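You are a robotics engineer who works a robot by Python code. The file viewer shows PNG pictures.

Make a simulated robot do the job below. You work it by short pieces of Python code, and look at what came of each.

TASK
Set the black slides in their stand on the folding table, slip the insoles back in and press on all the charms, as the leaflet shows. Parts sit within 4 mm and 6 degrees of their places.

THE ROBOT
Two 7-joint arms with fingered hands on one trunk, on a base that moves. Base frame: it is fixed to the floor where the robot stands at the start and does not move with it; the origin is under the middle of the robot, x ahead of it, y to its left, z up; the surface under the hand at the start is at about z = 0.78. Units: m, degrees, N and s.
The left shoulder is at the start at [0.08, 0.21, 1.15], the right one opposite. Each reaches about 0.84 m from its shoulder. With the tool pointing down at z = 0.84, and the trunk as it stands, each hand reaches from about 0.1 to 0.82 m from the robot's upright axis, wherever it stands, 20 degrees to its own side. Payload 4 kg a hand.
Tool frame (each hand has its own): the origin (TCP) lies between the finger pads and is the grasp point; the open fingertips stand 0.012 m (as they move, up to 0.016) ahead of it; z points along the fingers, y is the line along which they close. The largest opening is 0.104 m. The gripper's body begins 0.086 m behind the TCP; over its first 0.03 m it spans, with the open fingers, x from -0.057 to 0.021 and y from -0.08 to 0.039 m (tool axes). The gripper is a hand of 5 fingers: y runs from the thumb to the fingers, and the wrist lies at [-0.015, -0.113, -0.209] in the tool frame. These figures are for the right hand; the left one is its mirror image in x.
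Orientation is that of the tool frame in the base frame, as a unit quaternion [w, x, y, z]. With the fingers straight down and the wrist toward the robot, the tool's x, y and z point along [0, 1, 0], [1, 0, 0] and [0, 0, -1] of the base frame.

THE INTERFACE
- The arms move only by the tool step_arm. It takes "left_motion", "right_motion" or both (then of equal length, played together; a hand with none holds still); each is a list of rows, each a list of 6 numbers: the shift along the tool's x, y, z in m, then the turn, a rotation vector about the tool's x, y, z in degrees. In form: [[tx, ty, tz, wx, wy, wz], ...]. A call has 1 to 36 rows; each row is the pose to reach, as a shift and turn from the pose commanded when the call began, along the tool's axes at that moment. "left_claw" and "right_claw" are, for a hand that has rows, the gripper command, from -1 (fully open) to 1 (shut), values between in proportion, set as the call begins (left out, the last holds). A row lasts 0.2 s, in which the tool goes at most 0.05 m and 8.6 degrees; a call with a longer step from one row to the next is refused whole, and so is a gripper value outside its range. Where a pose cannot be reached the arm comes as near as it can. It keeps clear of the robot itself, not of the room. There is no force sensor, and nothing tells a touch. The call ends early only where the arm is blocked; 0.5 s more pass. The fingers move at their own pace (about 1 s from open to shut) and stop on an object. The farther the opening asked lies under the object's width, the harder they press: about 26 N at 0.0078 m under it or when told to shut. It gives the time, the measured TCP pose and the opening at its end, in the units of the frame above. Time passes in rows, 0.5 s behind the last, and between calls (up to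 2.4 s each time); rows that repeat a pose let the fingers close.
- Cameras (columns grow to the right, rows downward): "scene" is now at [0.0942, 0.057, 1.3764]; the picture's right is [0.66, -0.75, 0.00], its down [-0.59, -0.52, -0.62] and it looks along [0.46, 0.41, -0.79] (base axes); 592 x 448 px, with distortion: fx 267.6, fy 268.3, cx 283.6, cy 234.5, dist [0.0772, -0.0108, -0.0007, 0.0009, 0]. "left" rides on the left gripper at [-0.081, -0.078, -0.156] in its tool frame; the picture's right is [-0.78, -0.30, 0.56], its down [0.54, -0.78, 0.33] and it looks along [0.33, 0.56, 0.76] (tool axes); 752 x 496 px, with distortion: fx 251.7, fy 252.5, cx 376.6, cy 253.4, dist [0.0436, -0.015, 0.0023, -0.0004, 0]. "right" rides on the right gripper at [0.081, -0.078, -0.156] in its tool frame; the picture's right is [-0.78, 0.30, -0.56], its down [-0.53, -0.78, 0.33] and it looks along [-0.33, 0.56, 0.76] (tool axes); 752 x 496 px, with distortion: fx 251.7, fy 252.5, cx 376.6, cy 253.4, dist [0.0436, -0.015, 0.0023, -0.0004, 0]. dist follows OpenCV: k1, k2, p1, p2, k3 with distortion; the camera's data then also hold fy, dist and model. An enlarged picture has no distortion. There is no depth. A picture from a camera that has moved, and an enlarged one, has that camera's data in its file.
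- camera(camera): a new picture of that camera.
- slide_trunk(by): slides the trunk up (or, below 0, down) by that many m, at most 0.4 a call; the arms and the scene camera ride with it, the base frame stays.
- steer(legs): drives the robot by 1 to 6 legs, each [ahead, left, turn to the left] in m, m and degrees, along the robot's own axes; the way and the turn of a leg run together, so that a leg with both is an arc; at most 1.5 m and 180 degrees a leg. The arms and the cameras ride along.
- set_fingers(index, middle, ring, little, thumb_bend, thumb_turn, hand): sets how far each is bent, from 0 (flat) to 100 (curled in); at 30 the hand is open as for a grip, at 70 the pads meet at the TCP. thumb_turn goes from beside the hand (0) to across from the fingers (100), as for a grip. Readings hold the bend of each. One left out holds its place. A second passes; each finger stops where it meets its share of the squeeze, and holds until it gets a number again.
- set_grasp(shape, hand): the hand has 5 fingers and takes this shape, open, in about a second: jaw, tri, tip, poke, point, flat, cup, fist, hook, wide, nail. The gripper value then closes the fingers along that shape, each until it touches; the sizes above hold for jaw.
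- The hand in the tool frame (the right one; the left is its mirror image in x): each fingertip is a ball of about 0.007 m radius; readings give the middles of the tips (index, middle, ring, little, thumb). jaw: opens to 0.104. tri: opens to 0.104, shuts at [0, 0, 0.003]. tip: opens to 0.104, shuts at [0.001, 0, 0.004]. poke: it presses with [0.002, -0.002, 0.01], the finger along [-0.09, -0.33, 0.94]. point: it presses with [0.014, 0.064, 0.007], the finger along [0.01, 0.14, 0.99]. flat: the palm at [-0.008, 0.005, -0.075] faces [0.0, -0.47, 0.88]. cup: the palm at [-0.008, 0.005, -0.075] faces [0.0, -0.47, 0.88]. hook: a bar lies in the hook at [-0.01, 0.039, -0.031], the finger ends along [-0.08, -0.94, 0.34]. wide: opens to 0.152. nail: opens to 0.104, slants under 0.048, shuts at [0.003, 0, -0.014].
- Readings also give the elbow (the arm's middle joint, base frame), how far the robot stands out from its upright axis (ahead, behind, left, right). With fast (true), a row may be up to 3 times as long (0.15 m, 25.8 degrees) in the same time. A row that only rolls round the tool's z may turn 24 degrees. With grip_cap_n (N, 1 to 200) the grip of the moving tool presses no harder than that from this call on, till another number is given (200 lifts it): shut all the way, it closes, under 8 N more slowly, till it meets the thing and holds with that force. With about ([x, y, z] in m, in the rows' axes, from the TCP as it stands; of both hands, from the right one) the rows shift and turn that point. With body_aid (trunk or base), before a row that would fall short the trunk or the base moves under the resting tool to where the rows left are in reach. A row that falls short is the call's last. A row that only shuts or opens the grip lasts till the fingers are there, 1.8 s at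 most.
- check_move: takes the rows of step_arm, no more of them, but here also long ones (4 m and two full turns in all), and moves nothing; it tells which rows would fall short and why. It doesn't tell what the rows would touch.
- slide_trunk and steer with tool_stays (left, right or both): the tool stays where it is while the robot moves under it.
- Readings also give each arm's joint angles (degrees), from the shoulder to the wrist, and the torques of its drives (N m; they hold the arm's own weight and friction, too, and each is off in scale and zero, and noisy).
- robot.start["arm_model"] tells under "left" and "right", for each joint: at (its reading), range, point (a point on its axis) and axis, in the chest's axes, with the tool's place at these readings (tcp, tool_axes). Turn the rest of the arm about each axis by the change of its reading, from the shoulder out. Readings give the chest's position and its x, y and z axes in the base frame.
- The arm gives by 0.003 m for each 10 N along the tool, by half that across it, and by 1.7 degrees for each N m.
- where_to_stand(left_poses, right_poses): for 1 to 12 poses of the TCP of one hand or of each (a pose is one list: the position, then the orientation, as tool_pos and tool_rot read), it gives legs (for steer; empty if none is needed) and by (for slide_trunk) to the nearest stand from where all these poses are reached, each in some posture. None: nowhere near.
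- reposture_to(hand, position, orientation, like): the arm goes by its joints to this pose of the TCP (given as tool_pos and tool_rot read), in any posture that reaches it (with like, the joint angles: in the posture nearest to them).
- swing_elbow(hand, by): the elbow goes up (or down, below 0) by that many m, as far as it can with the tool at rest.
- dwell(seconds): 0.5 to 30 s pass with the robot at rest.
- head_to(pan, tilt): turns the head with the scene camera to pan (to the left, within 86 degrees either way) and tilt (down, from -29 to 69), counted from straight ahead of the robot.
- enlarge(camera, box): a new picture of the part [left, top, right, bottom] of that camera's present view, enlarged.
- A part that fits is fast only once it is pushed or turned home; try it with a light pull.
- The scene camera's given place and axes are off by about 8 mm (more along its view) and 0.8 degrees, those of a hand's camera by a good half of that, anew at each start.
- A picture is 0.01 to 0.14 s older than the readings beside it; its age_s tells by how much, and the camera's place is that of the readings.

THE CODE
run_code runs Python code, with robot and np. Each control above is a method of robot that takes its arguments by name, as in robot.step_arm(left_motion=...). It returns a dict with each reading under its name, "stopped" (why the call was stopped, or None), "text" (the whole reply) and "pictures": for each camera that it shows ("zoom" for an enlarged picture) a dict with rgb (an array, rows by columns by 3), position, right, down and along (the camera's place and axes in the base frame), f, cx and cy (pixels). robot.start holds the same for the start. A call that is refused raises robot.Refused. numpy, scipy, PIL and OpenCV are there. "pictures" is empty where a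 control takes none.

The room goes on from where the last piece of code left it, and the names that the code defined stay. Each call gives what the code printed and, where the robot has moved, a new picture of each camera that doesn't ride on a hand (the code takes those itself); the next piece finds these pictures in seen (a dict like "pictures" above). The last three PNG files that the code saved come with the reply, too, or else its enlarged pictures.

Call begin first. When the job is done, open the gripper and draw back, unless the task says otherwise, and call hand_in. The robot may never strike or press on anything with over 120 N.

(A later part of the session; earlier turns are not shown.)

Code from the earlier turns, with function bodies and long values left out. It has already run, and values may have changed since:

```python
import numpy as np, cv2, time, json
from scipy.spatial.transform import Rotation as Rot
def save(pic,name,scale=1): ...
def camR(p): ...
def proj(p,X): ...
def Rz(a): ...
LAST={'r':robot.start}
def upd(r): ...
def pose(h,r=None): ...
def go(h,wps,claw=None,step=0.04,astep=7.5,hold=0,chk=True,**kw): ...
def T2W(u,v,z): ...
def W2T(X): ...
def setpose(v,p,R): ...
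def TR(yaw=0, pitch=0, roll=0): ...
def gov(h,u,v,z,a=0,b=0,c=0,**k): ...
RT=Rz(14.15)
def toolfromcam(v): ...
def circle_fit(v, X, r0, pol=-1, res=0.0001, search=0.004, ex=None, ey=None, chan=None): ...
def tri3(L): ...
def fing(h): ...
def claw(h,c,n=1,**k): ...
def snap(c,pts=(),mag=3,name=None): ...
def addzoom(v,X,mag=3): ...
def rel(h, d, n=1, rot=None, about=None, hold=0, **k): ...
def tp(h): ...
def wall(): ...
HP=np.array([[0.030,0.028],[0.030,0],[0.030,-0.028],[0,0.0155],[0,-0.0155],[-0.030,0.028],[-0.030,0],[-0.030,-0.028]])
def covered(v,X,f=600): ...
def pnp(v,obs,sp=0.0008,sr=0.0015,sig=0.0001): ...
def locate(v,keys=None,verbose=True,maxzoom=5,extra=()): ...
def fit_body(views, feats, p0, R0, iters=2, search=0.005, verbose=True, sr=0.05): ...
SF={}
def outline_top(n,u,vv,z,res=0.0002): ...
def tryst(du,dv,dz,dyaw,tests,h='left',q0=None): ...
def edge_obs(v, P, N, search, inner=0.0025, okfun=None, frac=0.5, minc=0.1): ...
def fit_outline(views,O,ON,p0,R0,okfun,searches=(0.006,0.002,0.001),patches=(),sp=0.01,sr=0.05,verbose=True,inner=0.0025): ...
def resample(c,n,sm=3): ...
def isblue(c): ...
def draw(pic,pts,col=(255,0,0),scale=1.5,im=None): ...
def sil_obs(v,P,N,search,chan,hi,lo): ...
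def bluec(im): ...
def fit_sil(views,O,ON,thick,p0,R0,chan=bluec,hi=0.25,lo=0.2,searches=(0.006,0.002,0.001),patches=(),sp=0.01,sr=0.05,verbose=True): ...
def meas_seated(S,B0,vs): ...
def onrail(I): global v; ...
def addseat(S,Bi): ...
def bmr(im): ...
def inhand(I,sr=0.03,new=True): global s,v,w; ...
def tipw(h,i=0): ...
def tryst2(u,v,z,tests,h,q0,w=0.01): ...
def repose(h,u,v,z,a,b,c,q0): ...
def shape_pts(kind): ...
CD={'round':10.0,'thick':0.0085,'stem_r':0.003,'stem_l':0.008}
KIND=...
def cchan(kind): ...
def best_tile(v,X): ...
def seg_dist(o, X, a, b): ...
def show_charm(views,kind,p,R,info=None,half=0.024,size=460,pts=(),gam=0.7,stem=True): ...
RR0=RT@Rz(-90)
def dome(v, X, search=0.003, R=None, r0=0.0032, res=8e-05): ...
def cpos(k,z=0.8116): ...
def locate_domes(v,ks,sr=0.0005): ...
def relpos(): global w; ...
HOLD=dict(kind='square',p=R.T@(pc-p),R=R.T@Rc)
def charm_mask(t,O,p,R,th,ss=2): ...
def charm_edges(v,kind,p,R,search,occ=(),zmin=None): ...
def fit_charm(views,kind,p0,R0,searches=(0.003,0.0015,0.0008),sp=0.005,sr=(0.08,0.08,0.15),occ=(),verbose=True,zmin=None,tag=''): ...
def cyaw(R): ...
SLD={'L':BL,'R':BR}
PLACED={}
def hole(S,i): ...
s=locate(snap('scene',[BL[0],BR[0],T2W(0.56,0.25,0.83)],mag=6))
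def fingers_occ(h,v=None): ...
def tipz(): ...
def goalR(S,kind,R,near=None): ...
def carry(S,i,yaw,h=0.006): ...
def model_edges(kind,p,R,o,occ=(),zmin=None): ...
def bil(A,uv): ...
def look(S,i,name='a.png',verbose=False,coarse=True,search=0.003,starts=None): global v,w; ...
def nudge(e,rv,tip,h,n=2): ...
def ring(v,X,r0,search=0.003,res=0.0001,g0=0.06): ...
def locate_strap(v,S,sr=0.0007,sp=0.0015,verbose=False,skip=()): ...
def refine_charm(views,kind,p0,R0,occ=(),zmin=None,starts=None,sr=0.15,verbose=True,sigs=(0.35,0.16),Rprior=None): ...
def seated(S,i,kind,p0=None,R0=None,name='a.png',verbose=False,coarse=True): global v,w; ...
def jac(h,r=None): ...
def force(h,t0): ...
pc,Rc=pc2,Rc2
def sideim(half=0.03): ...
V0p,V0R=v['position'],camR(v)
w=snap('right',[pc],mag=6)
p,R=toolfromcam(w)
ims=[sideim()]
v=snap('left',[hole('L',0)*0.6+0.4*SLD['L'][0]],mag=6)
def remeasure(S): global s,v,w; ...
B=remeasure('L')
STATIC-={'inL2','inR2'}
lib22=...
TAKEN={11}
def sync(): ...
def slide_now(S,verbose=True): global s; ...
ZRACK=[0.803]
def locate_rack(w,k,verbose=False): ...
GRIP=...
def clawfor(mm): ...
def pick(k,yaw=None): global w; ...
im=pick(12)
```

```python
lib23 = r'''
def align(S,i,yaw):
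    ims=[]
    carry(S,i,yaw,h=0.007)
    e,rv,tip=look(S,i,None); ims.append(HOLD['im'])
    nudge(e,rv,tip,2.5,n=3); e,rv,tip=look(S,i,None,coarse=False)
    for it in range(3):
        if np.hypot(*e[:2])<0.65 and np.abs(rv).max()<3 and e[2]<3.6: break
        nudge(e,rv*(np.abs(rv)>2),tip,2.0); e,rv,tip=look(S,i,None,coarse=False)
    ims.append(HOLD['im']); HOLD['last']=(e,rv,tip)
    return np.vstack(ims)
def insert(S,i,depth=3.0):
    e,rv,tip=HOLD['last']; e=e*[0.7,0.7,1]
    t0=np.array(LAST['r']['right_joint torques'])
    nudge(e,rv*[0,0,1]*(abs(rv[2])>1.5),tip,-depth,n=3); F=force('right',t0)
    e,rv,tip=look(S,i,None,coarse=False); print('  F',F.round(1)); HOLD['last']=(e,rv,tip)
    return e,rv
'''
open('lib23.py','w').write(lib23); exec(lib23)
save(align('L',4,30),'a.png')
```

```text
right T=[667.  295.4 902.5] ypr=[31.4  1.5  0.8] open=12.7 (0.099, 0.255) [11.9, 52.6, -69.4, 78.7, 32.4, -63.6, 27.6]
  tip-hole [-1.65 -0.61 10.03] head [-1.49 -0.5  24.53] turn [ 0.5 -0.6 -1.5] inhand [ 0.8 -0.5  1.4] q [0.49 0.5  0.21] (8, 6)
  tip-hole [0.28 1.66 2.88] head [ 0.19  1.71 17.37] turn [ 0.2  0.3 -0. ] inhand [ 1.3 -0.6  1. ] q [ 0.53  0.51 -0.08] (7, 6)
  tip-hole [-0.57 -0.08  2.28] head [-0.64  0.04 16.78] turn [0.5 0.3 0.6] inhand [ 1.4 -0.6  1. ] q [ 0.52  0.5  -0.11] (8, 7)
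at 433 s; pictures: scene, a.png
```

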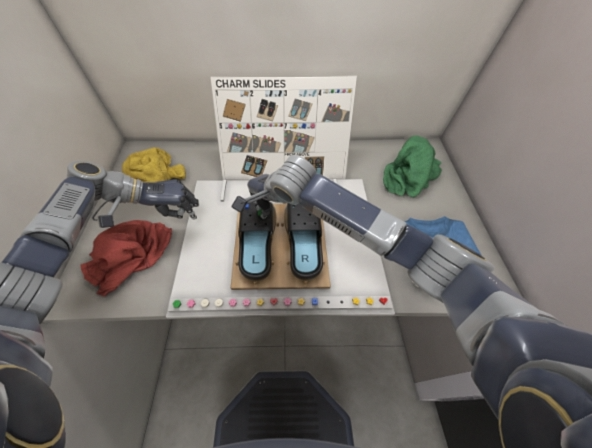

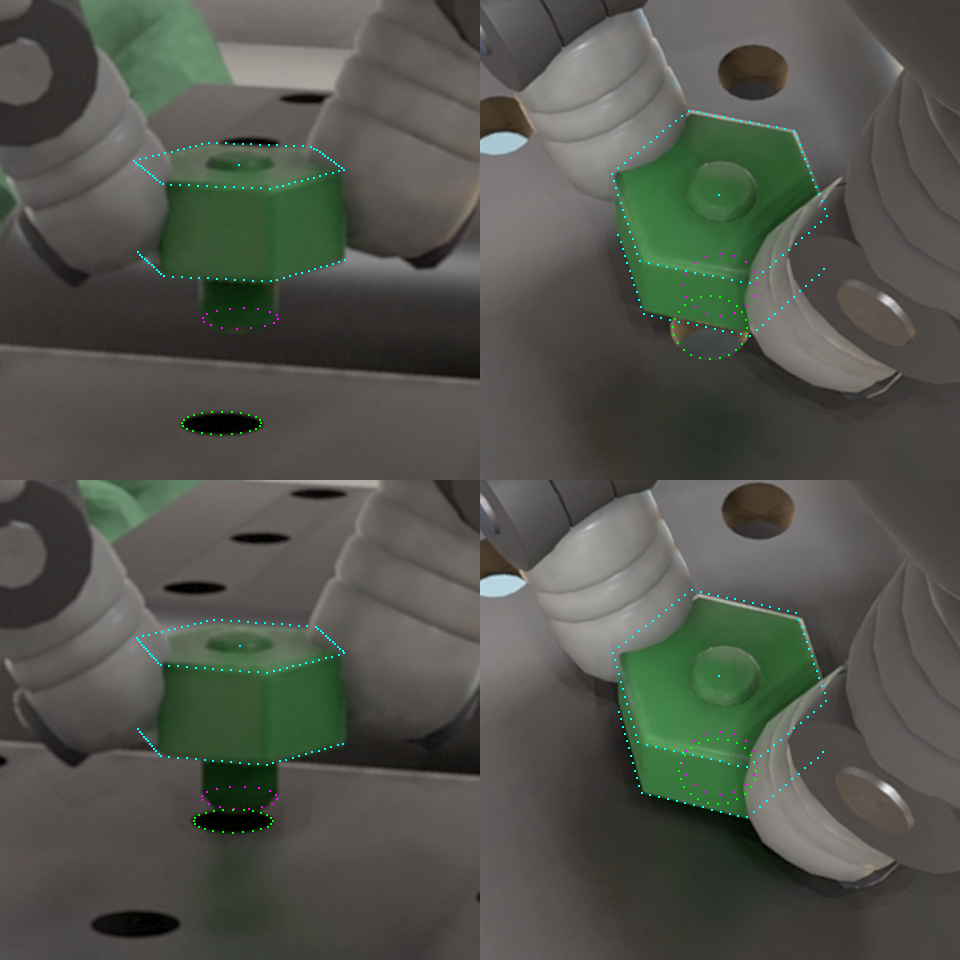

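```python
e,rv=insert('L',4); save(HOLD['im'],'a.png')
```

```text
tip-hole [-0.25 -0.04 -3.39] head [-0.21 -0.36 11.11] turn [-1.3 -0.2  1.8] inhand [ 1.4 -0.3  1. ] q [ 0.54  0.51 -0.11] (7, 5)
  F [0.3 0.4 1.1]
at 434 s; pictures: scene, a.png
```

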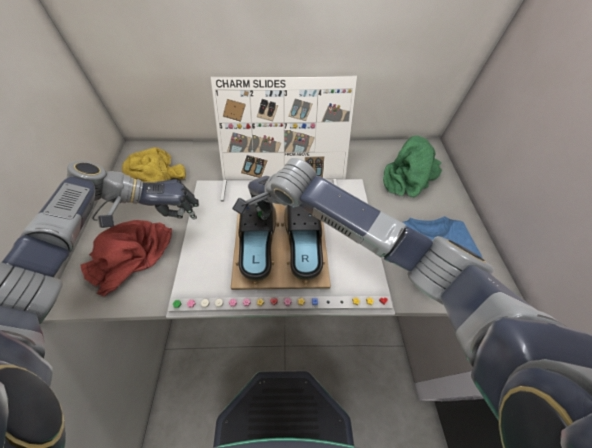

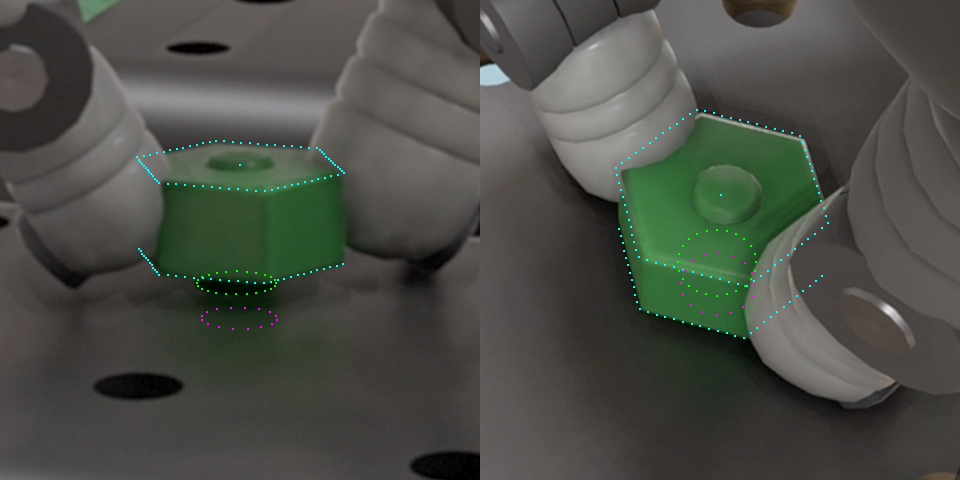

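```python
lib24 = r'''
def release(S,i,extra=6):
    claw('right',clawfor(HOLD['wd']+extra),n=3); rel('right',[0,0,0.012],n=3); rel('right',[0,0,0.028],n=3,hold=1)
    X=hole(S,i); R0=RT@Rz(cyaw(HOLD['Rc']))
    pc,Rc,rv=seated(S,i,HOLD['kind'],p0=X+[0,0,0.0095],R0=R0,name=None); HOLD['pc'],HOLD['Rc']=pc,Rc
    return pc,Rc,rv
def press(S,i,kind,pc,Rc,Fmax=24,watch=False):
    global w,v
    if LAST['r']['right_shape']!='poke': upd(robot.set_grasp(shape='poke',hand='right')); upd(robot.dwell(seconds=0.5))
    p,R=pose('right'); top_=np.r_[hole(S,i)[:2],pc[2]]+[0,0,0.0083]
    rel('right',W2T(top_+[0,0,0.007]-tipw('right')),n=4,hold=1)
    for it in range(2):
        e=W2T(tipw('right')-top_)
        if np.hypot(*e[:2])<0.0015: break
        rel('right',[-e[0],-e[1],0],n=1,hold=1)
    e=W2T(tipw('right')-top_); rel('right',[-e[0]*0.5,-e[1]*0.5,0.002-e[2]],n=2,hold=1); t0=np.array(LAST['r']['right_joint torques']); tot=0; log=[]; ims=[]
    for k in range(8):
        d=0.006 if k==0 else 0.004; rel('right',[0,0,-d],n=2); tot+=d; F=force('right',t0); e=W2T(tipw('right')-top_)*1000; log.append('%.0fN@%.1f'%(F[2],e[2]))
        if watch: v=snap('left',[hole(S,i)*0.6+0.4*SLD[S][0]],mag=6); locate_strap(v,S,skip=[(S,i)]); ims.append(show_charm([v],kind,pc,Rc,None,half=0.016,size=320,stem=False))
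        if F[2]>Fmax or np.hypot(*e[:2])>5.5 or tot>0.025: break
    print('  press',log,'tip',e.round(1))
    rel('right',[0,0,tot],n=3); rel('right',[0,0,0.035],n=3,hold=1)
    pc,Rc,rv=seated(S,i,kind,p0=hole(S,i)+[0,0,0.0088],R0=RT@Rz(cyaw(Rc)),name=None)
    PLACED[(S,i)]=dict(kind=kind,p=pc,R=Rc,h=(pc-hole(S,i))[2]); sync()
    return ims
'''
open('lib24.py','w').write(lib24); exec(lib24)
pc,Rc,rv=release('L',4); a=HOLD['im']
ims=press('L',4,'hex',pc,Rc,watch=True)
save(np.vstack([a,HOLD['im']]),'a.png'); save(np.hstack(ims),'b.png')
```

```text
L4 hex head [-0.36 -0.12  8.93] turn [0.5 1.2 2.2] q [0.56 0.63 0.14] (8, 7)
  press ['5N@-2.3', '10N@-1.1', '16N@-2.4', '20N@-1.9', '25N@-2.4'] tip [-2.7  0.9 -2.4]
  L4 hex head [-0.03 -0.04  8.99] turn [0.9 1.1 2.4] q [0.59 0.63 0.2 ] (8, 6)
at 448 s; pictures: scene, a.png, b.png
```

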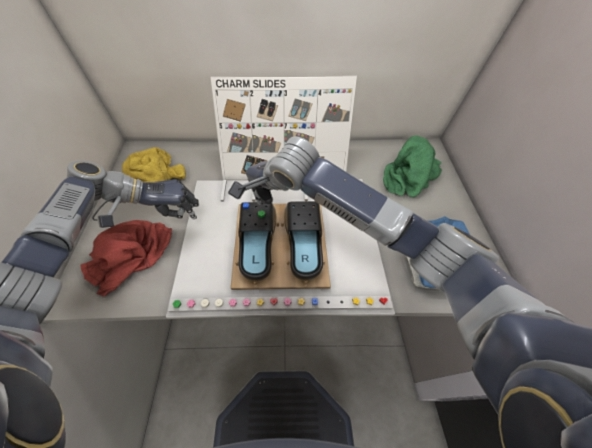

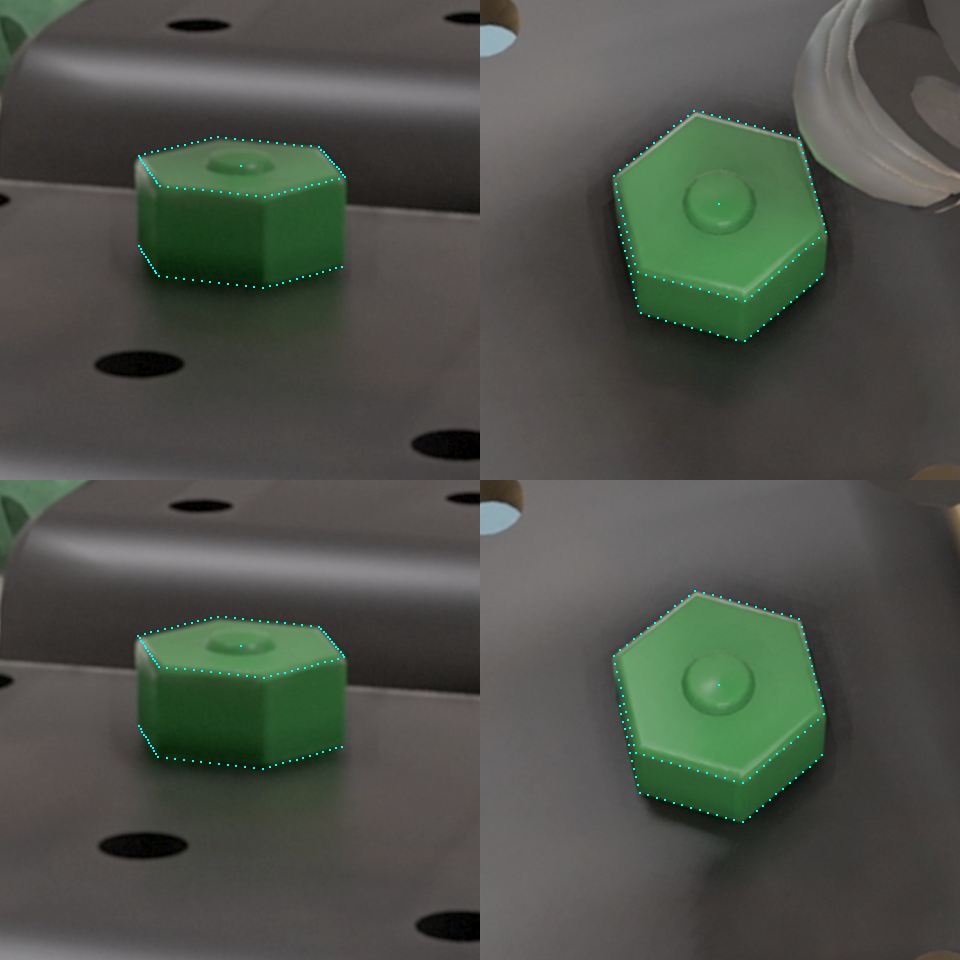

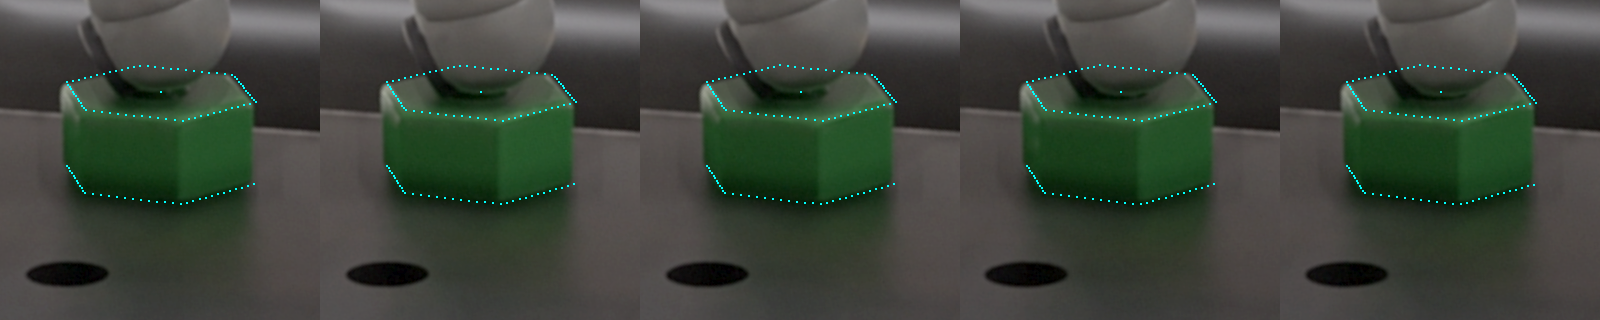

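```python
rel('right',[0,0,0.03],n=2)
vs=[]
for t in [(0.52,0.05,0.89,0),(0.44,0.04,0.87,0),(0.50,0.14,0.90,40)]:
    gov('right',*t,hold=1); x=snap('right',[cpos(9.5),cpos(11.5),cpos(13)],mag=5)
    obs=[]
    for j in (7,8,9,10,13,14,15):
        uv=proj(x,cpos(j))
        if not(25<uv[0]<727 and 25<uv[1]<470): continue
        if not covered(x,cpos(j),1000): addzoom(x,cpos(j),5)
        Y,sc=dome(x,cpos(j),search=0.0025)
        if sc>0.6: c=camR(x).T@(Y-x['position']); obs.append((cpos(j),c/np.linalg.norm(c)))
    print(len(obs),pnp(x,obs)); vs.append(x)
for j in (11,12):
    L=[]
    for x in vs:
        Y,sc=ring(x,cpos(j,0.803),0.0037); Y2,r,sc2,inl=circle_fit(x,cpos(j,0.803),0.0037,search=0.003); print(round(sc,2),round(r*1000,2),round(inl,2))
        if inl>0.6: L.append((x['position'],Y2))
    X,e=tri3(L); print(j,W2T(X)*1000,e*1000)
# the same measure (dome foot over the holes' plane) on the strap
ws=[]
for t in [(0.62,0.20,0.95,0),(0.70,0.20,0.94,50)]:
    gov('right',*t,hold=1); x=snap('right',[SLD['L'][0]],mag=5); locate_strap(x,'L',skip=[('L',0),('L',4)],verbose=True); ws.append(x)
x=snap('scene',[SLD['L'][0]],mag=6); locate_strap(x,'L',skip=[('L',0),('L',4)],verbose=True); ws.append(x)
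for i in (0,4):
    L=[(x['position'],Y) for x in ws for Y,sc in [dome(x,PLACED[('L',i)]['p'])] if sc>0.5]; X,e=tri3(L); print(i,W2T(X-hole('L',i))*1000,e*1000)
save(vs[1]['tiles'][1],'a.png')
```

```text
!! right stopped None err mm [-1.2 -3.  -0.2]
2 (array([0.4011, 0.1085, 0.3353]), array([0.0075, 0.0148, 0.0144]), array([0.0131, 0.0086]))
3 (array([ 0.1442, -0.058 ,  0.5377]), array([ 0.0267,  0.0059, -0.0259]), array([0.0331, 0.0177, 0.0224]))
4 (array([-0.0785, -0.4017, -0.1455]), array([ 0.0008, -0.0116, -0.0469]), array([0.0346, 0.0506, 0.0157, 0.0428]))
0.46 4.21 1.0
0.56 4.19 1.0
0.64 4.23 1.0
11 [450.2809 126.8458 802.6514] [0.0228 0.0466 0.0493]
0.65 4.22 1.0
0.55 4.21 1.0
0.62 4.22 1.0
12 [450.2821  92.8751 802.6285] [0.0343 0.076  0.0891]
!! right stopped None err mm [-0.1 -3.3 -2.3]
  loc right ['L1:0.73', 'L2:0.75', 'L3:0.82', 'L5:0.78', 'L6:0.81', 'L7:0.85'] [-0.44  0.24  0.78] e [0.05 0.04 0.02 0.06 0.01 0.04]
!! right stopped None err mm [-0.6  3.4  2.6]
  loc right ['L1:0.69', 'L2:0.69', 'L3:0.75', 'L5:0.70', 'L6:0.68', 'L7:0.68'] [-0.54  0.56  0.16] e [0.03 0.03 0.03 0.09 0.05 0.09]
  loc scene ['L1:0.74', 'L2:0.75', 'L3:0.87', 'L5:0.88', 'L6:0.89', 'L7:0.90', 'R0:0.69', 'R3:0.55', 'R5:0.85'] [-0.05 -0.14 -0.14] e [0.2  0.26 0.06 0.07 0.13 0.19 0.26 0.05 0.15]
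0 [0.0365 0.0477 8.9792] [0.0394 0.0328 0.0949]
4 [-0.0173 -0.0146  9.2663] [0.0174 0.0182 0.1114]
at 459 s; pictures: scene, a.png
```

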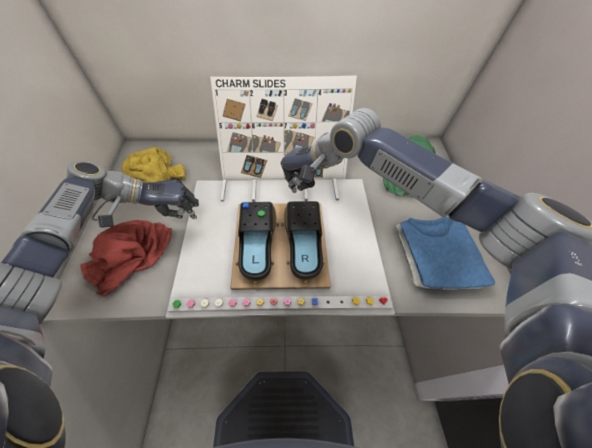

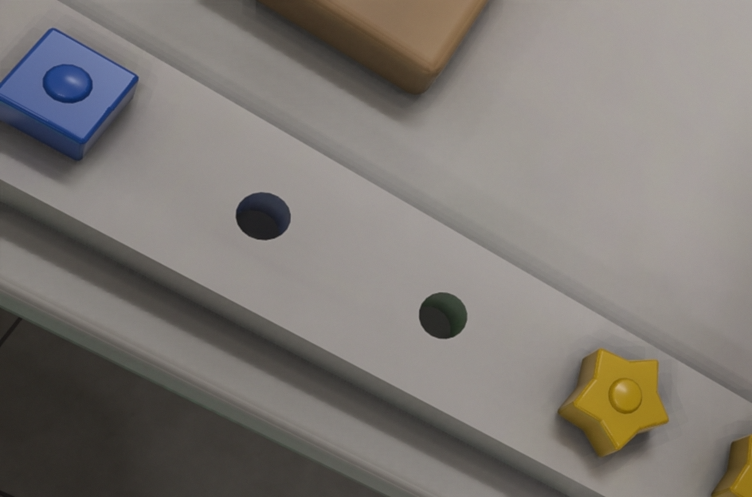

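```python
import inspect, os
import re
ZRACK[0]=0.8026
for d in PLACED.values(): d['b'][2]=0.009
src=open('lib22.py').read().replace("TAKEN={11}\n","").replace("ZRACK=[0.803]\n","").replace("0.0087]","0.009]").replace("circle_fit(w,X,0.0037,","circle_fit(w,X,0.0042,")
open('lib25.py','w').write(src); exec(src); sync()
print(TAKEN,ZRACK)
im=pick(8); save(im,'a.png')
slide_now('L')
```

```text
{11, 12} [0.8026]
!! right stopped None err mm [-1.1 -2.6 -2.6]
 over 8 flower (0.1, 0.218) [31.6, 38.9, -113.3, 114.7, -1.9, -94.9, 87.5]
  to go [ -0.4  -0.5 -12.4] charm off its slot [-0.3  0.3] yaw 0.1 n 3 [57] inl 0.81
  to go [-0.1 -1.6 -6.6] charm off its slot [-0.5  0.4] yaw 0.5 n 3 [61] inl 0.70
  to go [-0.8  1.4  0.1] charm off its slot [-0.3  0.4] yaw 0.2 n 3 [67] inl 0.79
  to go [ 1.  -0.5  0. ] charm off its slot [-0.5  0.4] yaw 0.4 n 3 [63] inl 0.79
right tip 0.0134 [64.0, 100.0, 100.0, 100.0, 65.0, 100.0] [  1.2  13.1   4.   -7.6  -3.  -57.6 -24.7  -4.5 -64.7 -36.8  -5.8 -69.5   0.1 -15.7   3.1]
  held [-1.3  0.9  3.3] yaw 0.8 inl 0.81 [36]
slide L [667.99 310.98] yaw 0.92 n=8 maxerr 0.11
at 471 s; pictures: scene, a.png
```

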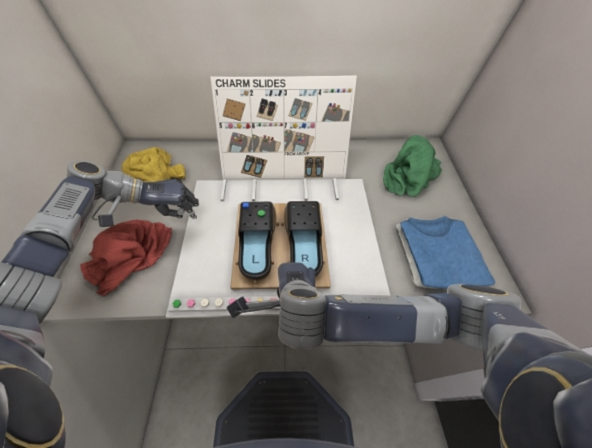

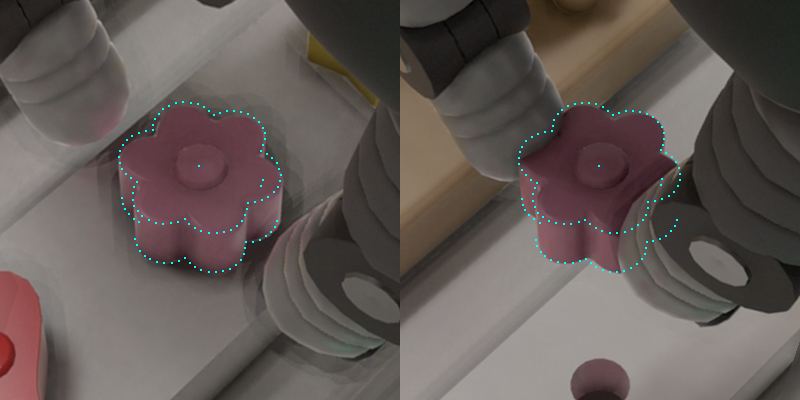

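```python
save(align('L',1,-30),'a.png')
print(LAST['r']['right_joint angles'])
```

```text
!! right stopped None err mm [ 0.9 -1.5  3.5]
right T=[696.7 314.5 900.5] ypr=[-29.8   0.    0.6] open=13.6 (0.099, 0.314) [-16.5, 62.0, -61.9, 51.7, 14.0, -90.9, 89.1]
  tip-hole [-2.03  2.88  7.97] head [-1.6   2.9  22.46] turn [ 0.1 -1.7  2.2] inhand [-0.2  0.4  2.2] q [0.52 0.49 0.1 ] (7, 6)
  loc right ['L0:0.63', 'L2:0.65', 'L3:0.54', 'L5:0.60', 'L6:0.59', 'L7:0.59'] [-0.18 -0.34  0.38] e [0.07 0.12 0.23 0.07 0.42 0.08]
  tip-hole [ 0.63 -0.24  2.93] head [ 0.57 -0.24 17.43] turn [0.  0.2 0.1] inhand [-0.2  0.4  2.3] q [0.47 0.5  0.1 ] (5, 6)
  loc right ['L0:0.62', 'L2:0.67', 'L3:0.52', 'L5:0.58', 'L6:0.58', 'L7:0.58'] [-0.43  0.58  0.31] e [0.05 0.05 0.3  0.04 0.41 0.1 ]
  tip-hole [-0.02 -0.01  1.44] head [-0.22  0.09 15.94] turn [0.4 0.8 0.8] inhand [-0.   0.3  2.2] q [0.45 0.54 0.32] (5, 6)
[-14.4, 60.1, -63.2, 54.5, 12.3, -88.7, 88.7]
at 478 s; pictures: scene, a.png
```

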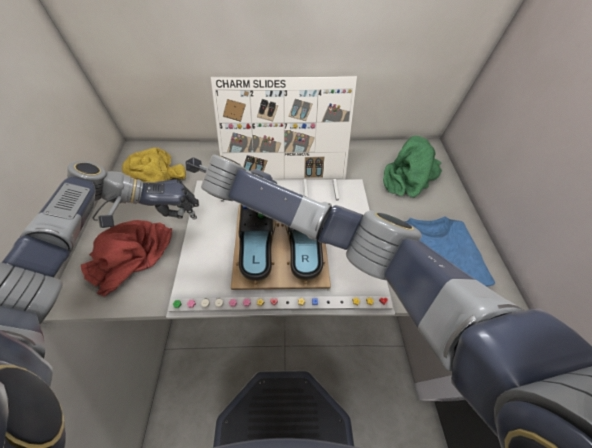

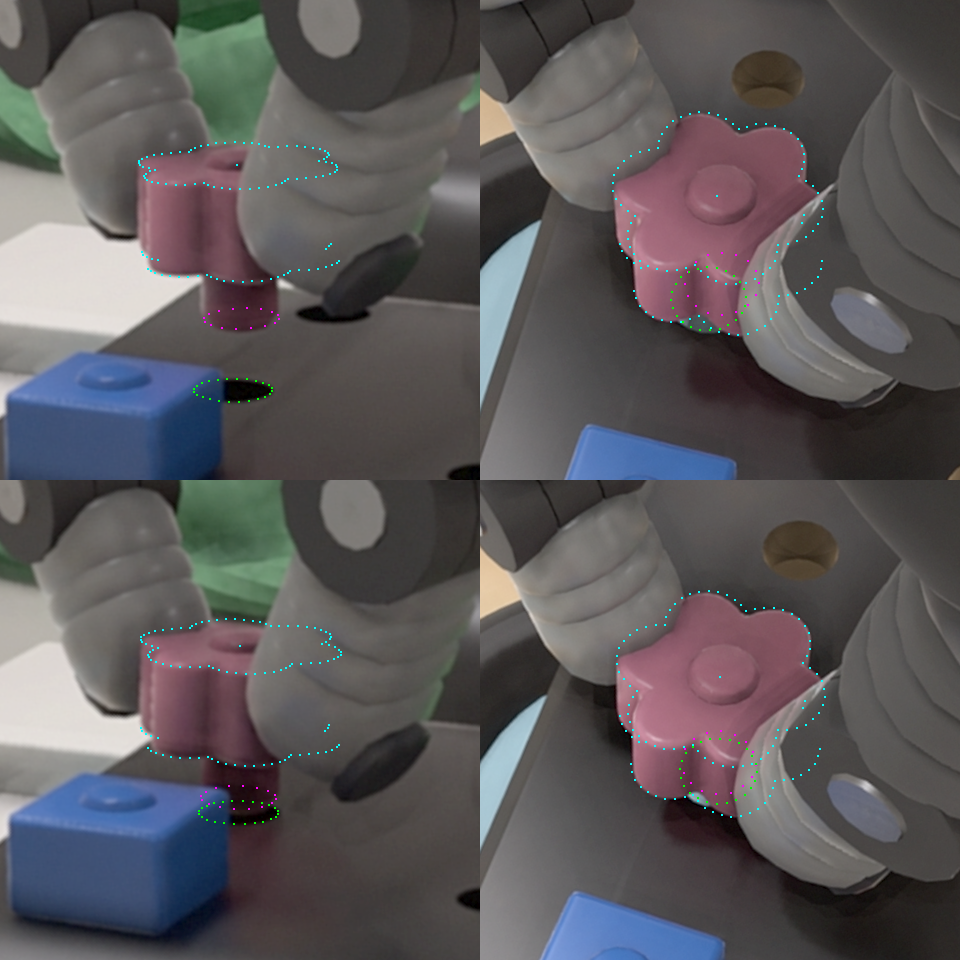

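```python
e,rv=insert('L',1); im1=HOLD['im']
if np.hypot(*e[:2])<0.9 and e[2]<-2:
    pc,Rc,rv=release('L',1,extra=6); im1=np.vstack([im1,HOLD['im']])
save(im1,'a.png')
```

```text
tip-hole [-0.14 -0.15 -1.97] head [-0.72 -0.52 12.51] turn [-1.4  2.3 -1.7] inhand [-0.3  0.4  1.9] q [0.47 0.54 0.26] (4, 5)
  F [ 1.6 -0.3  1.1]
at 479 s; pictures: scene, a.png
```

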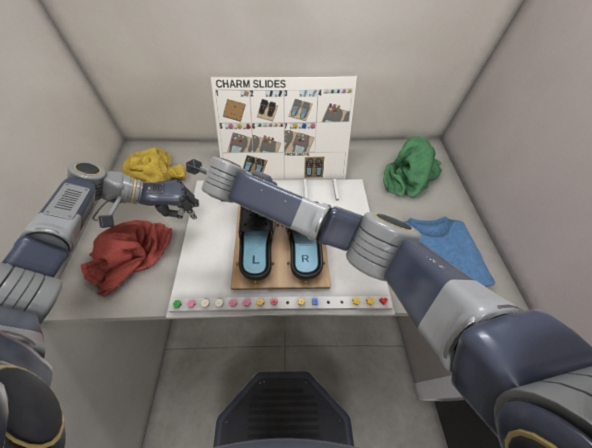

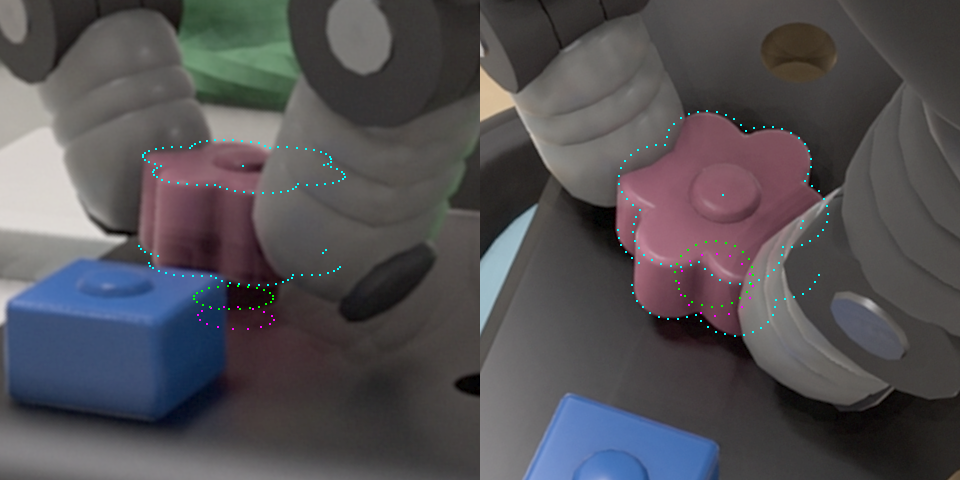

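```python
t0=np.array(LAST['r']['right_joint torques'])
rel('right',[0,0,-0.001],n=1,hold=1); print(force('right',t0).round(1))
e,rv,tip=look('L',1,None,coarse=False); im1=HOLD['im']
if np.hypot(*e[:2])<0.9 and e[2]<-2:
    pc,Rc,rv=release('L',1,extra=6); im1=np.vstack([im1,HOLD['im']])
save(im1,'a.png')
```

```text
[-1.8 -0.   0.1]
  tip-hole [ 0.05 -0.29 -3.23] head [-0.49 -0.45 11.26] turn [-0.6  2.2 -2.9] inhand [-0.4  0.5  2.1] q [0.42 0.54 0.31] (5, 5)
  L1 flower head [-0.15 -0.1   8.74] turn [ 0.6 -0.2 -2.7] q [ 0.52  0.62 -0.2 ] (4, 6)
at 483 s; pictures: scene, a.png
```

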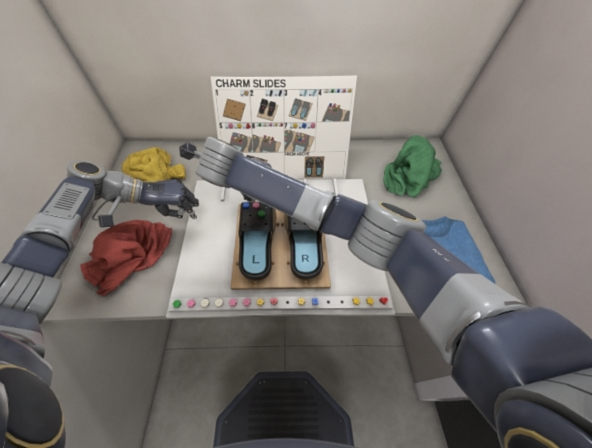

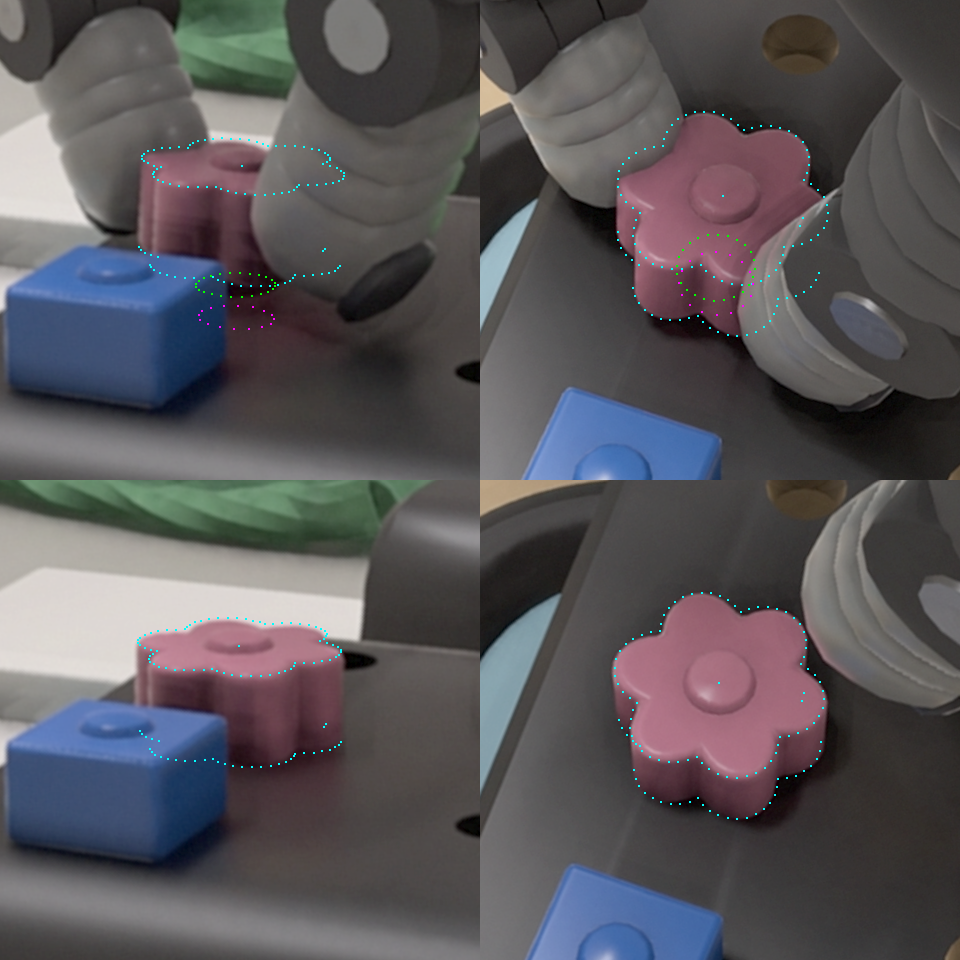

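```python
w=snap('right',[hole('L',1)],mag=6); addzoom(w,SLD['L'][0],4); locate_strap(w,'L',skip=[('L',1)])
p,R=toolfromcam(w); goal=pc+[0,0,0.0030]
e=W2T(goal-p); print((e*1000).round(1))
rel('right',e+[0,0,0.008],n=4,hold=1)
w=snap('right',[hole('L',1)],mag=6); addzoom(w,SLD['L'][0],4); locate_strap(w,'L',skip=[('L',1)])
p,R=toolfromcam(w); F=np.array(LAST['r']['right_fingertips']); mid=np.r_[(F[0,:2]+F[4,:2])/2,0]; e=W2T(goal-p-R@mid); print((e*1000).round(1),mid)
rel('right',e,n=3,hold=1)
claw('right',1,n=3,grip_cap_n=3); fing('right')
ims=[]
def peek():
    global v
    v=snap('left',[hole('L',1)*0.6+0.4*SLD['L'][0]],mag=6); t=best_tile(v,hole('L',1)); return t['rgb'].copy()
ims.append(peek())
rel('right',[0,0,0.003],n=3,hold=1); ims.append(peek())
save(np.vstack(ims),'a.png')
```

```text
[  1.   -0.2 -41.1]
  loc right ['L2:0.58', 'L3:0.54', 'L5:0.57', 'L6:0.57', 'L7:0.57'] [-0.66 -0.71 -0.87] e [0.1  0.25 0.09 0.41 0.02]
[-0.4 -0.7 -6.9] [0.0004 0.0004 0.    ]
right tip 0.0119 [64.0, 96.0, 98.0, 99.0, 64.0, 100.0] [  0.9  12.8   4.   -9.   -2.3 -52.  -25.2  -5.5 -60.4 -36.1  -8.1 -64.9   0.4 -16.4   3.2]
at 488 s; pictures: scene, a.png
```

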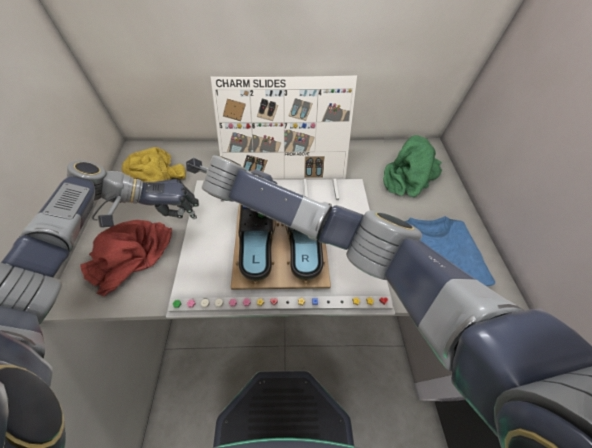

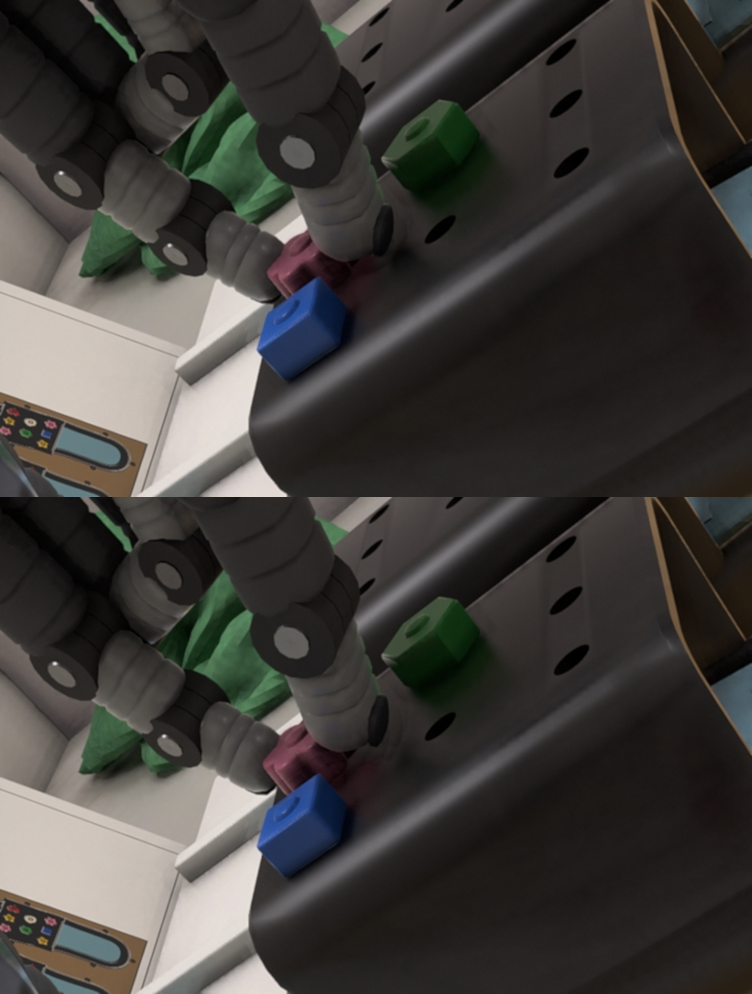

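```python
p,R=pose('right'); w=snap('right',[hole('L',1)],mag=6); p,R=toolfromcam(w)
HOLD['p']=R.T@(pc+[0,0,0.002]-p); HOLD['R']=R.T@Rc
e,rv,tip=look('L',1,None,coarse=True)
nudge(e*[0,0,1],rv*[0,0,1],tip,e[2]-1.5,n=2)
e,rv,tip=look('L',1,None,coarse=False); im1=HOLD['im']
pc,Rc,rv=release('L',1,extra=6); im1=np.vstack([im1,HOLD['im']])
save(im1,'a.png')
```

```text
loc right ['L0:0.63', 'L2:0.61', 'L3:0.55', 'L6:0.58', 'L7:0.58'] [-0.72 -0.57  0.27] e [0.09 0.14 0.31 0.4  0.09]
  tip-hole [ 0.15  0.1  -3.72] head [-0.67  0.65 10.75] turn [ 2.3  3.2 -4. ] inhand [ 0.8 -0.8  4.5] q [0.48 0.57 0.38] (5, 5)
  loc right ['L0:0.61', 'L2:0.61', 'L3:0.50', 'L6:0.57', 'L7:0.60'] [-1.1  -0.76 -0.3 ] e [0.11 0.01 0.42 0.22 0.1 ]
  tip-hole [ 0.49 -0.35 -4.3 ] head [-0.33 -0.12 10.17] turn [0.9 3.2 0.4] inhand [ 0.9 -1.1  4.2] q [0.47 0.58 0.23] (4, 5)
  loc right ['L0:0.64', 'L2:0.60', 'L3:0.56', 'L5:0.57', 'L6:0.59', 'L7:0.58'] [-1.5  -0.57 -1.04] e [0.16 0.18 0.47 0.12 0.14 0.11]
  L1 flower head [-0.21  0.02  8.84] turn [ 0.8 -0.4 -1.4] q [0.51 0.62 0.05] (5, 6)
at 492 s; pictures: scene, a.png
```

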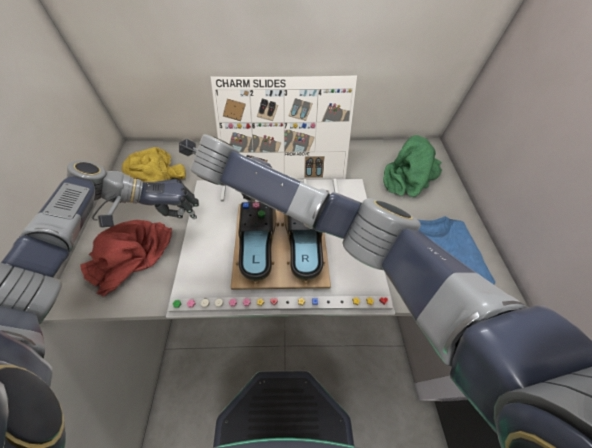

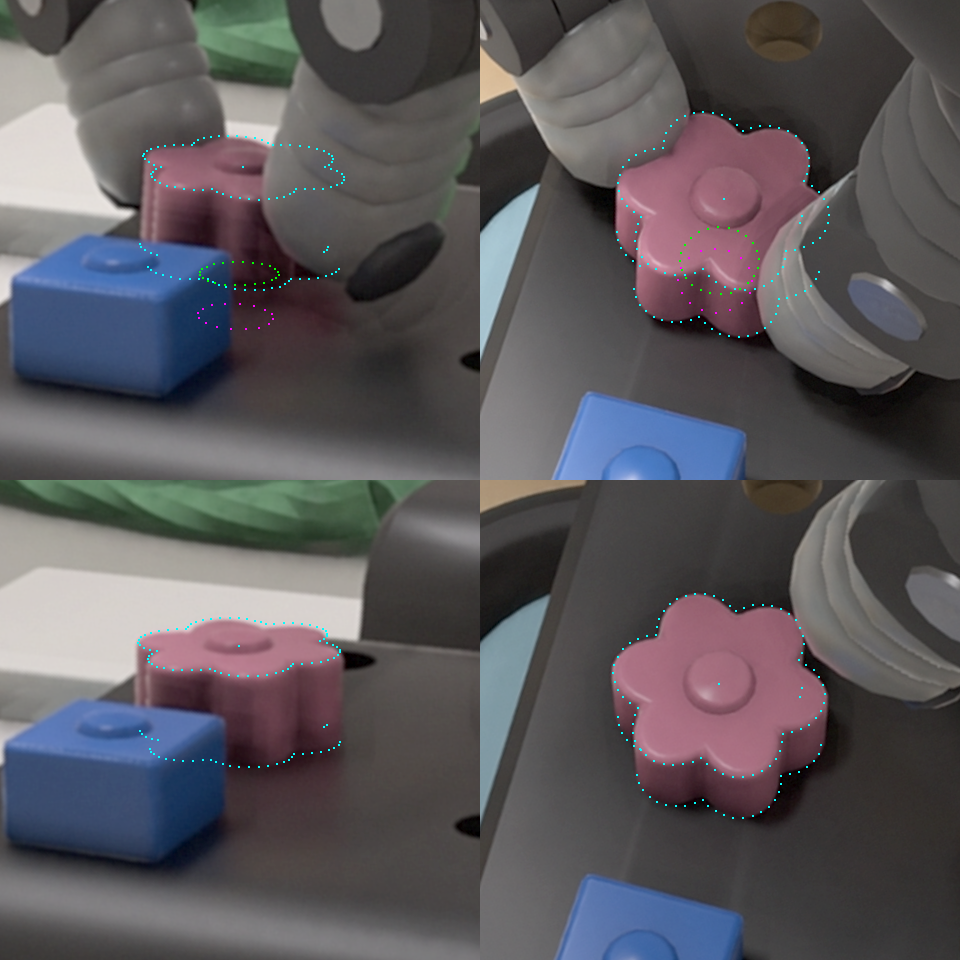

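```python
ims=press('L',1,'flower',pc,Rc); save(HOLD['im'],'a.png')
```

```text
press ['9N@-0.6', '16N@-1.2', '22N@-1.1', '29N@-1.4'] tip [-0.4  0.2 -1.4]
  loc right ['L0:0.73', 'L2:0.51', 'L3:0.57', 'L5:0.58', 'L6:0.59', 'L7:0.58'] [-0.04  0.23 -0.11] e [0.16 0.18 0.43 0.04 0.11 0.06]
  L1 flower head [0.1  0.06 8.94] turn [ 0.6 -0.2 -1.3] q [0.51 0.64 0.05] (5, 6)
at 503 s; pictures: scene, a.png
```

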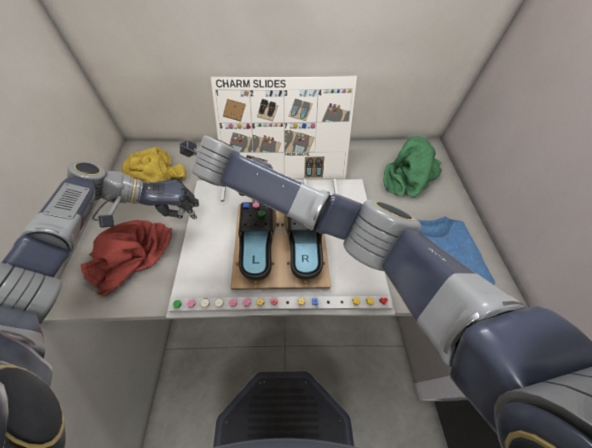

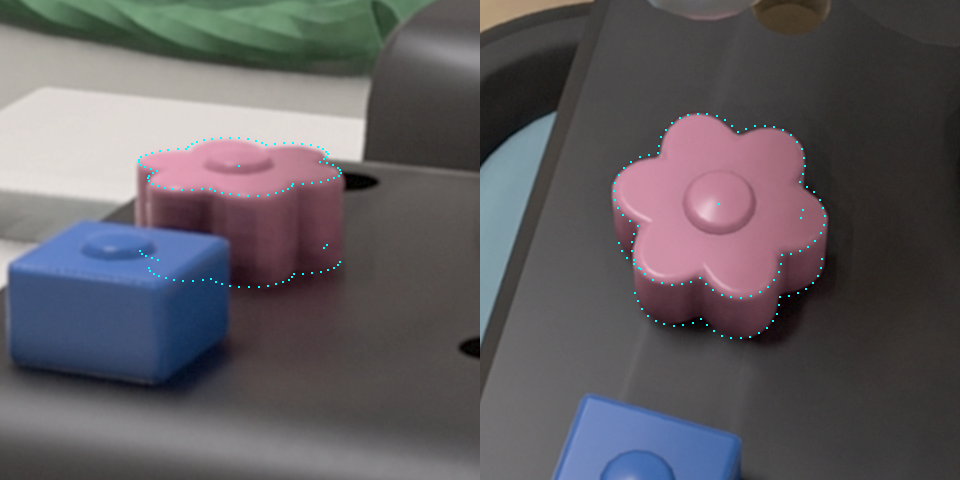

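```python
src='''
def regrip(S,i,pc,wd,cap=3,off=(0,0),dz=0.003):
    global w
    if LAST['r']['right_shape']!='tip': upd(robot.set_grasp(shape='tip',hand='right'))
    claw('right',clawfor(wd+7),n=2,grip_cap_n=200)
    goal=pc+[0,0,dz]+T2W(off[0],off[1],0)
    def err():
        global w
        w=snap('right',[hole(S,i)],mag=6); addzoom(w,SLD[S][0],4); locate_strap(w,S,skip=[(S,i)])
        p,R=toolfromcam(w); F=np.array(LAST['r']['right_fingertips']); mid=np.r_[np.clip((F[0,:2]+F[4,:2])/2,-0.0015,0.0015),0]; return W2T(goal-p-R@mid)
    e=err(); rel('right',e+[0,0,0.012],n=4,hold=1)
    e=err(); rel('right',e+[0,0,0.004],n=2,hold=1)
    e=err(); print('  regrip',(e*1000).round(1)); rel('right',e,n=2,hold=1)
    claw('right',1,n=3,grip_cap_n=cap); fing('right')
def peek(S,i):
    global v
    v=snap('left',[hole(S,i)*0.6+0.4*SLD[S][0]],mag=6); t=best_tile(v,hole(S,i)); return t['rgb'].copy()
'''
open('lib26.py','w').write(src); exec(src)
regrip('L',1,PLACED[('L',1)]['p'],17.5)
a=peek('L',1); rel('right',[0,0,0.003],n=3,hold=1); b=peek('L',1)
rel('right',[0,0,-0.003],n=3,hold=1)
claw('right',clawfor(23.5),n=3); rel('right',[0,0,0.012],n=3); rel('right',[0,0,0.028],n=3,hold=1)
ga=cv2.cvtColor(a,cv2.COLOR_RGB2GRAY); gb=cv2.cvtColor(b,cv2.COLOR_RGB2GRAY)
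an=np.dstack([ga,gb,gb]).astype(np.float32); an=(255*(an/255)**0.6).astype(np.uint8)
save(np.vstack([b,an]),'a.png')
```

```text
loc right ['L0:0.66', 'L2:0.63', 'L3:0.52', 'L5:0.59', 'L6:0.58', 'L7:0.58'] [-0.79 -1.72  0.09] e [0.15 0.1  0.42 0.06 0.2  0.07]
  regrip [ 0.1 -1.8 -4.5]
right tip 0.0077 [64.0, 96.0, 98.0, 99.0, 66.0, 100.0] [  0.   12.9   4.4  -9.8  -2.9 -51.9 -25.9  -6.4 -60.1 -35.8  -6.9 -64.5   0.3 -15.4   4.5]
at 515 s; pictures: scene, a.png
```

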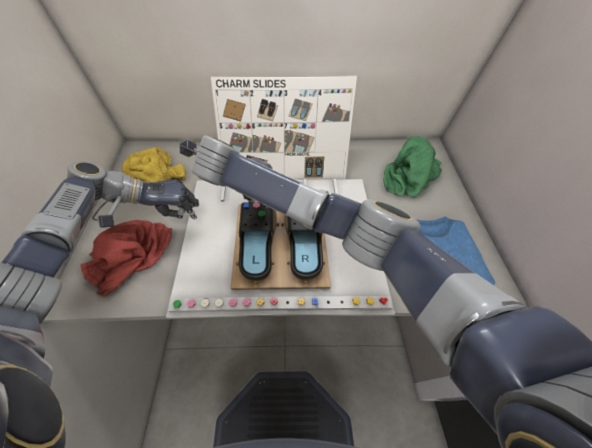

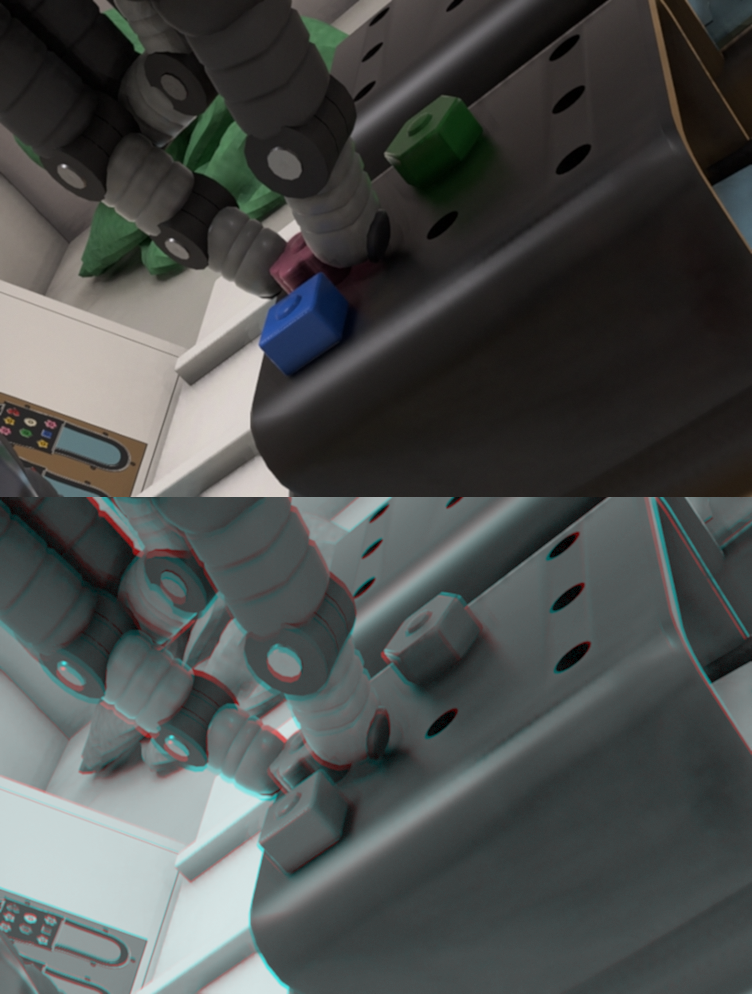

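```python
d=PLACED[('L',1)]
pc,Rc,rv=seated('L',1,'flower',d['p'],d['R'],name=None); im0=HOLD['im']
im=pick(13); save(im,'a.png')
slide_now('L')
```

```text
loc right ['L0:0.62', 'L2:0.61', 'L3:0.55', 'L5:0.56', 'L6:0.58', 'L7:0.57'] [-0.58  1.58 -0.62] e [0.22 0.19 0.32 0.3  0.42 0.46]
  L1 flower head [-0.24 -0.08  8.98] turn [ 0.5 -0.5 -1. ] q [ 0.51  0.6  -0.15] (5, 6)
 over 13 star (0.1, 0.073) [85.9, 53.5, -137.7, 127.2, -1.9, -67.4, 70.3]
  to go [ 0.7 -0.6 -9.2] charm off its slot [-0.3  0.2] yaw -0.4 n 4 [61] inl 0.90
  to go [-1.  -0.2 -7.7] charm off its slot [-0.2  0.2] yaw -0.2 n 4 [62] inl 0.85
  to go [ 0.8 -0.5  0.8] charm off its slot [-0.2  0.2] yaw -0.3 n 4 [77] inl 0.83
right tip 0.0097 [65.0, 99.0, 100.0, 100.0, 66.0, 100.0] [  0.5  11.8   3.6  -8.1  -3.4 -55.  -25.2  -5.4 -61.7 -36.9  -5.9 -67.9  -0.1 -12.1   2.9]
  held [-5.8  0.5  2. ] yaw 1.3 inl 0.93 [27]
slide L [667.38 310.18] yaw 0.54 n=7 maxerr 0.17
at 526 s; pictures: scene, a.png
```

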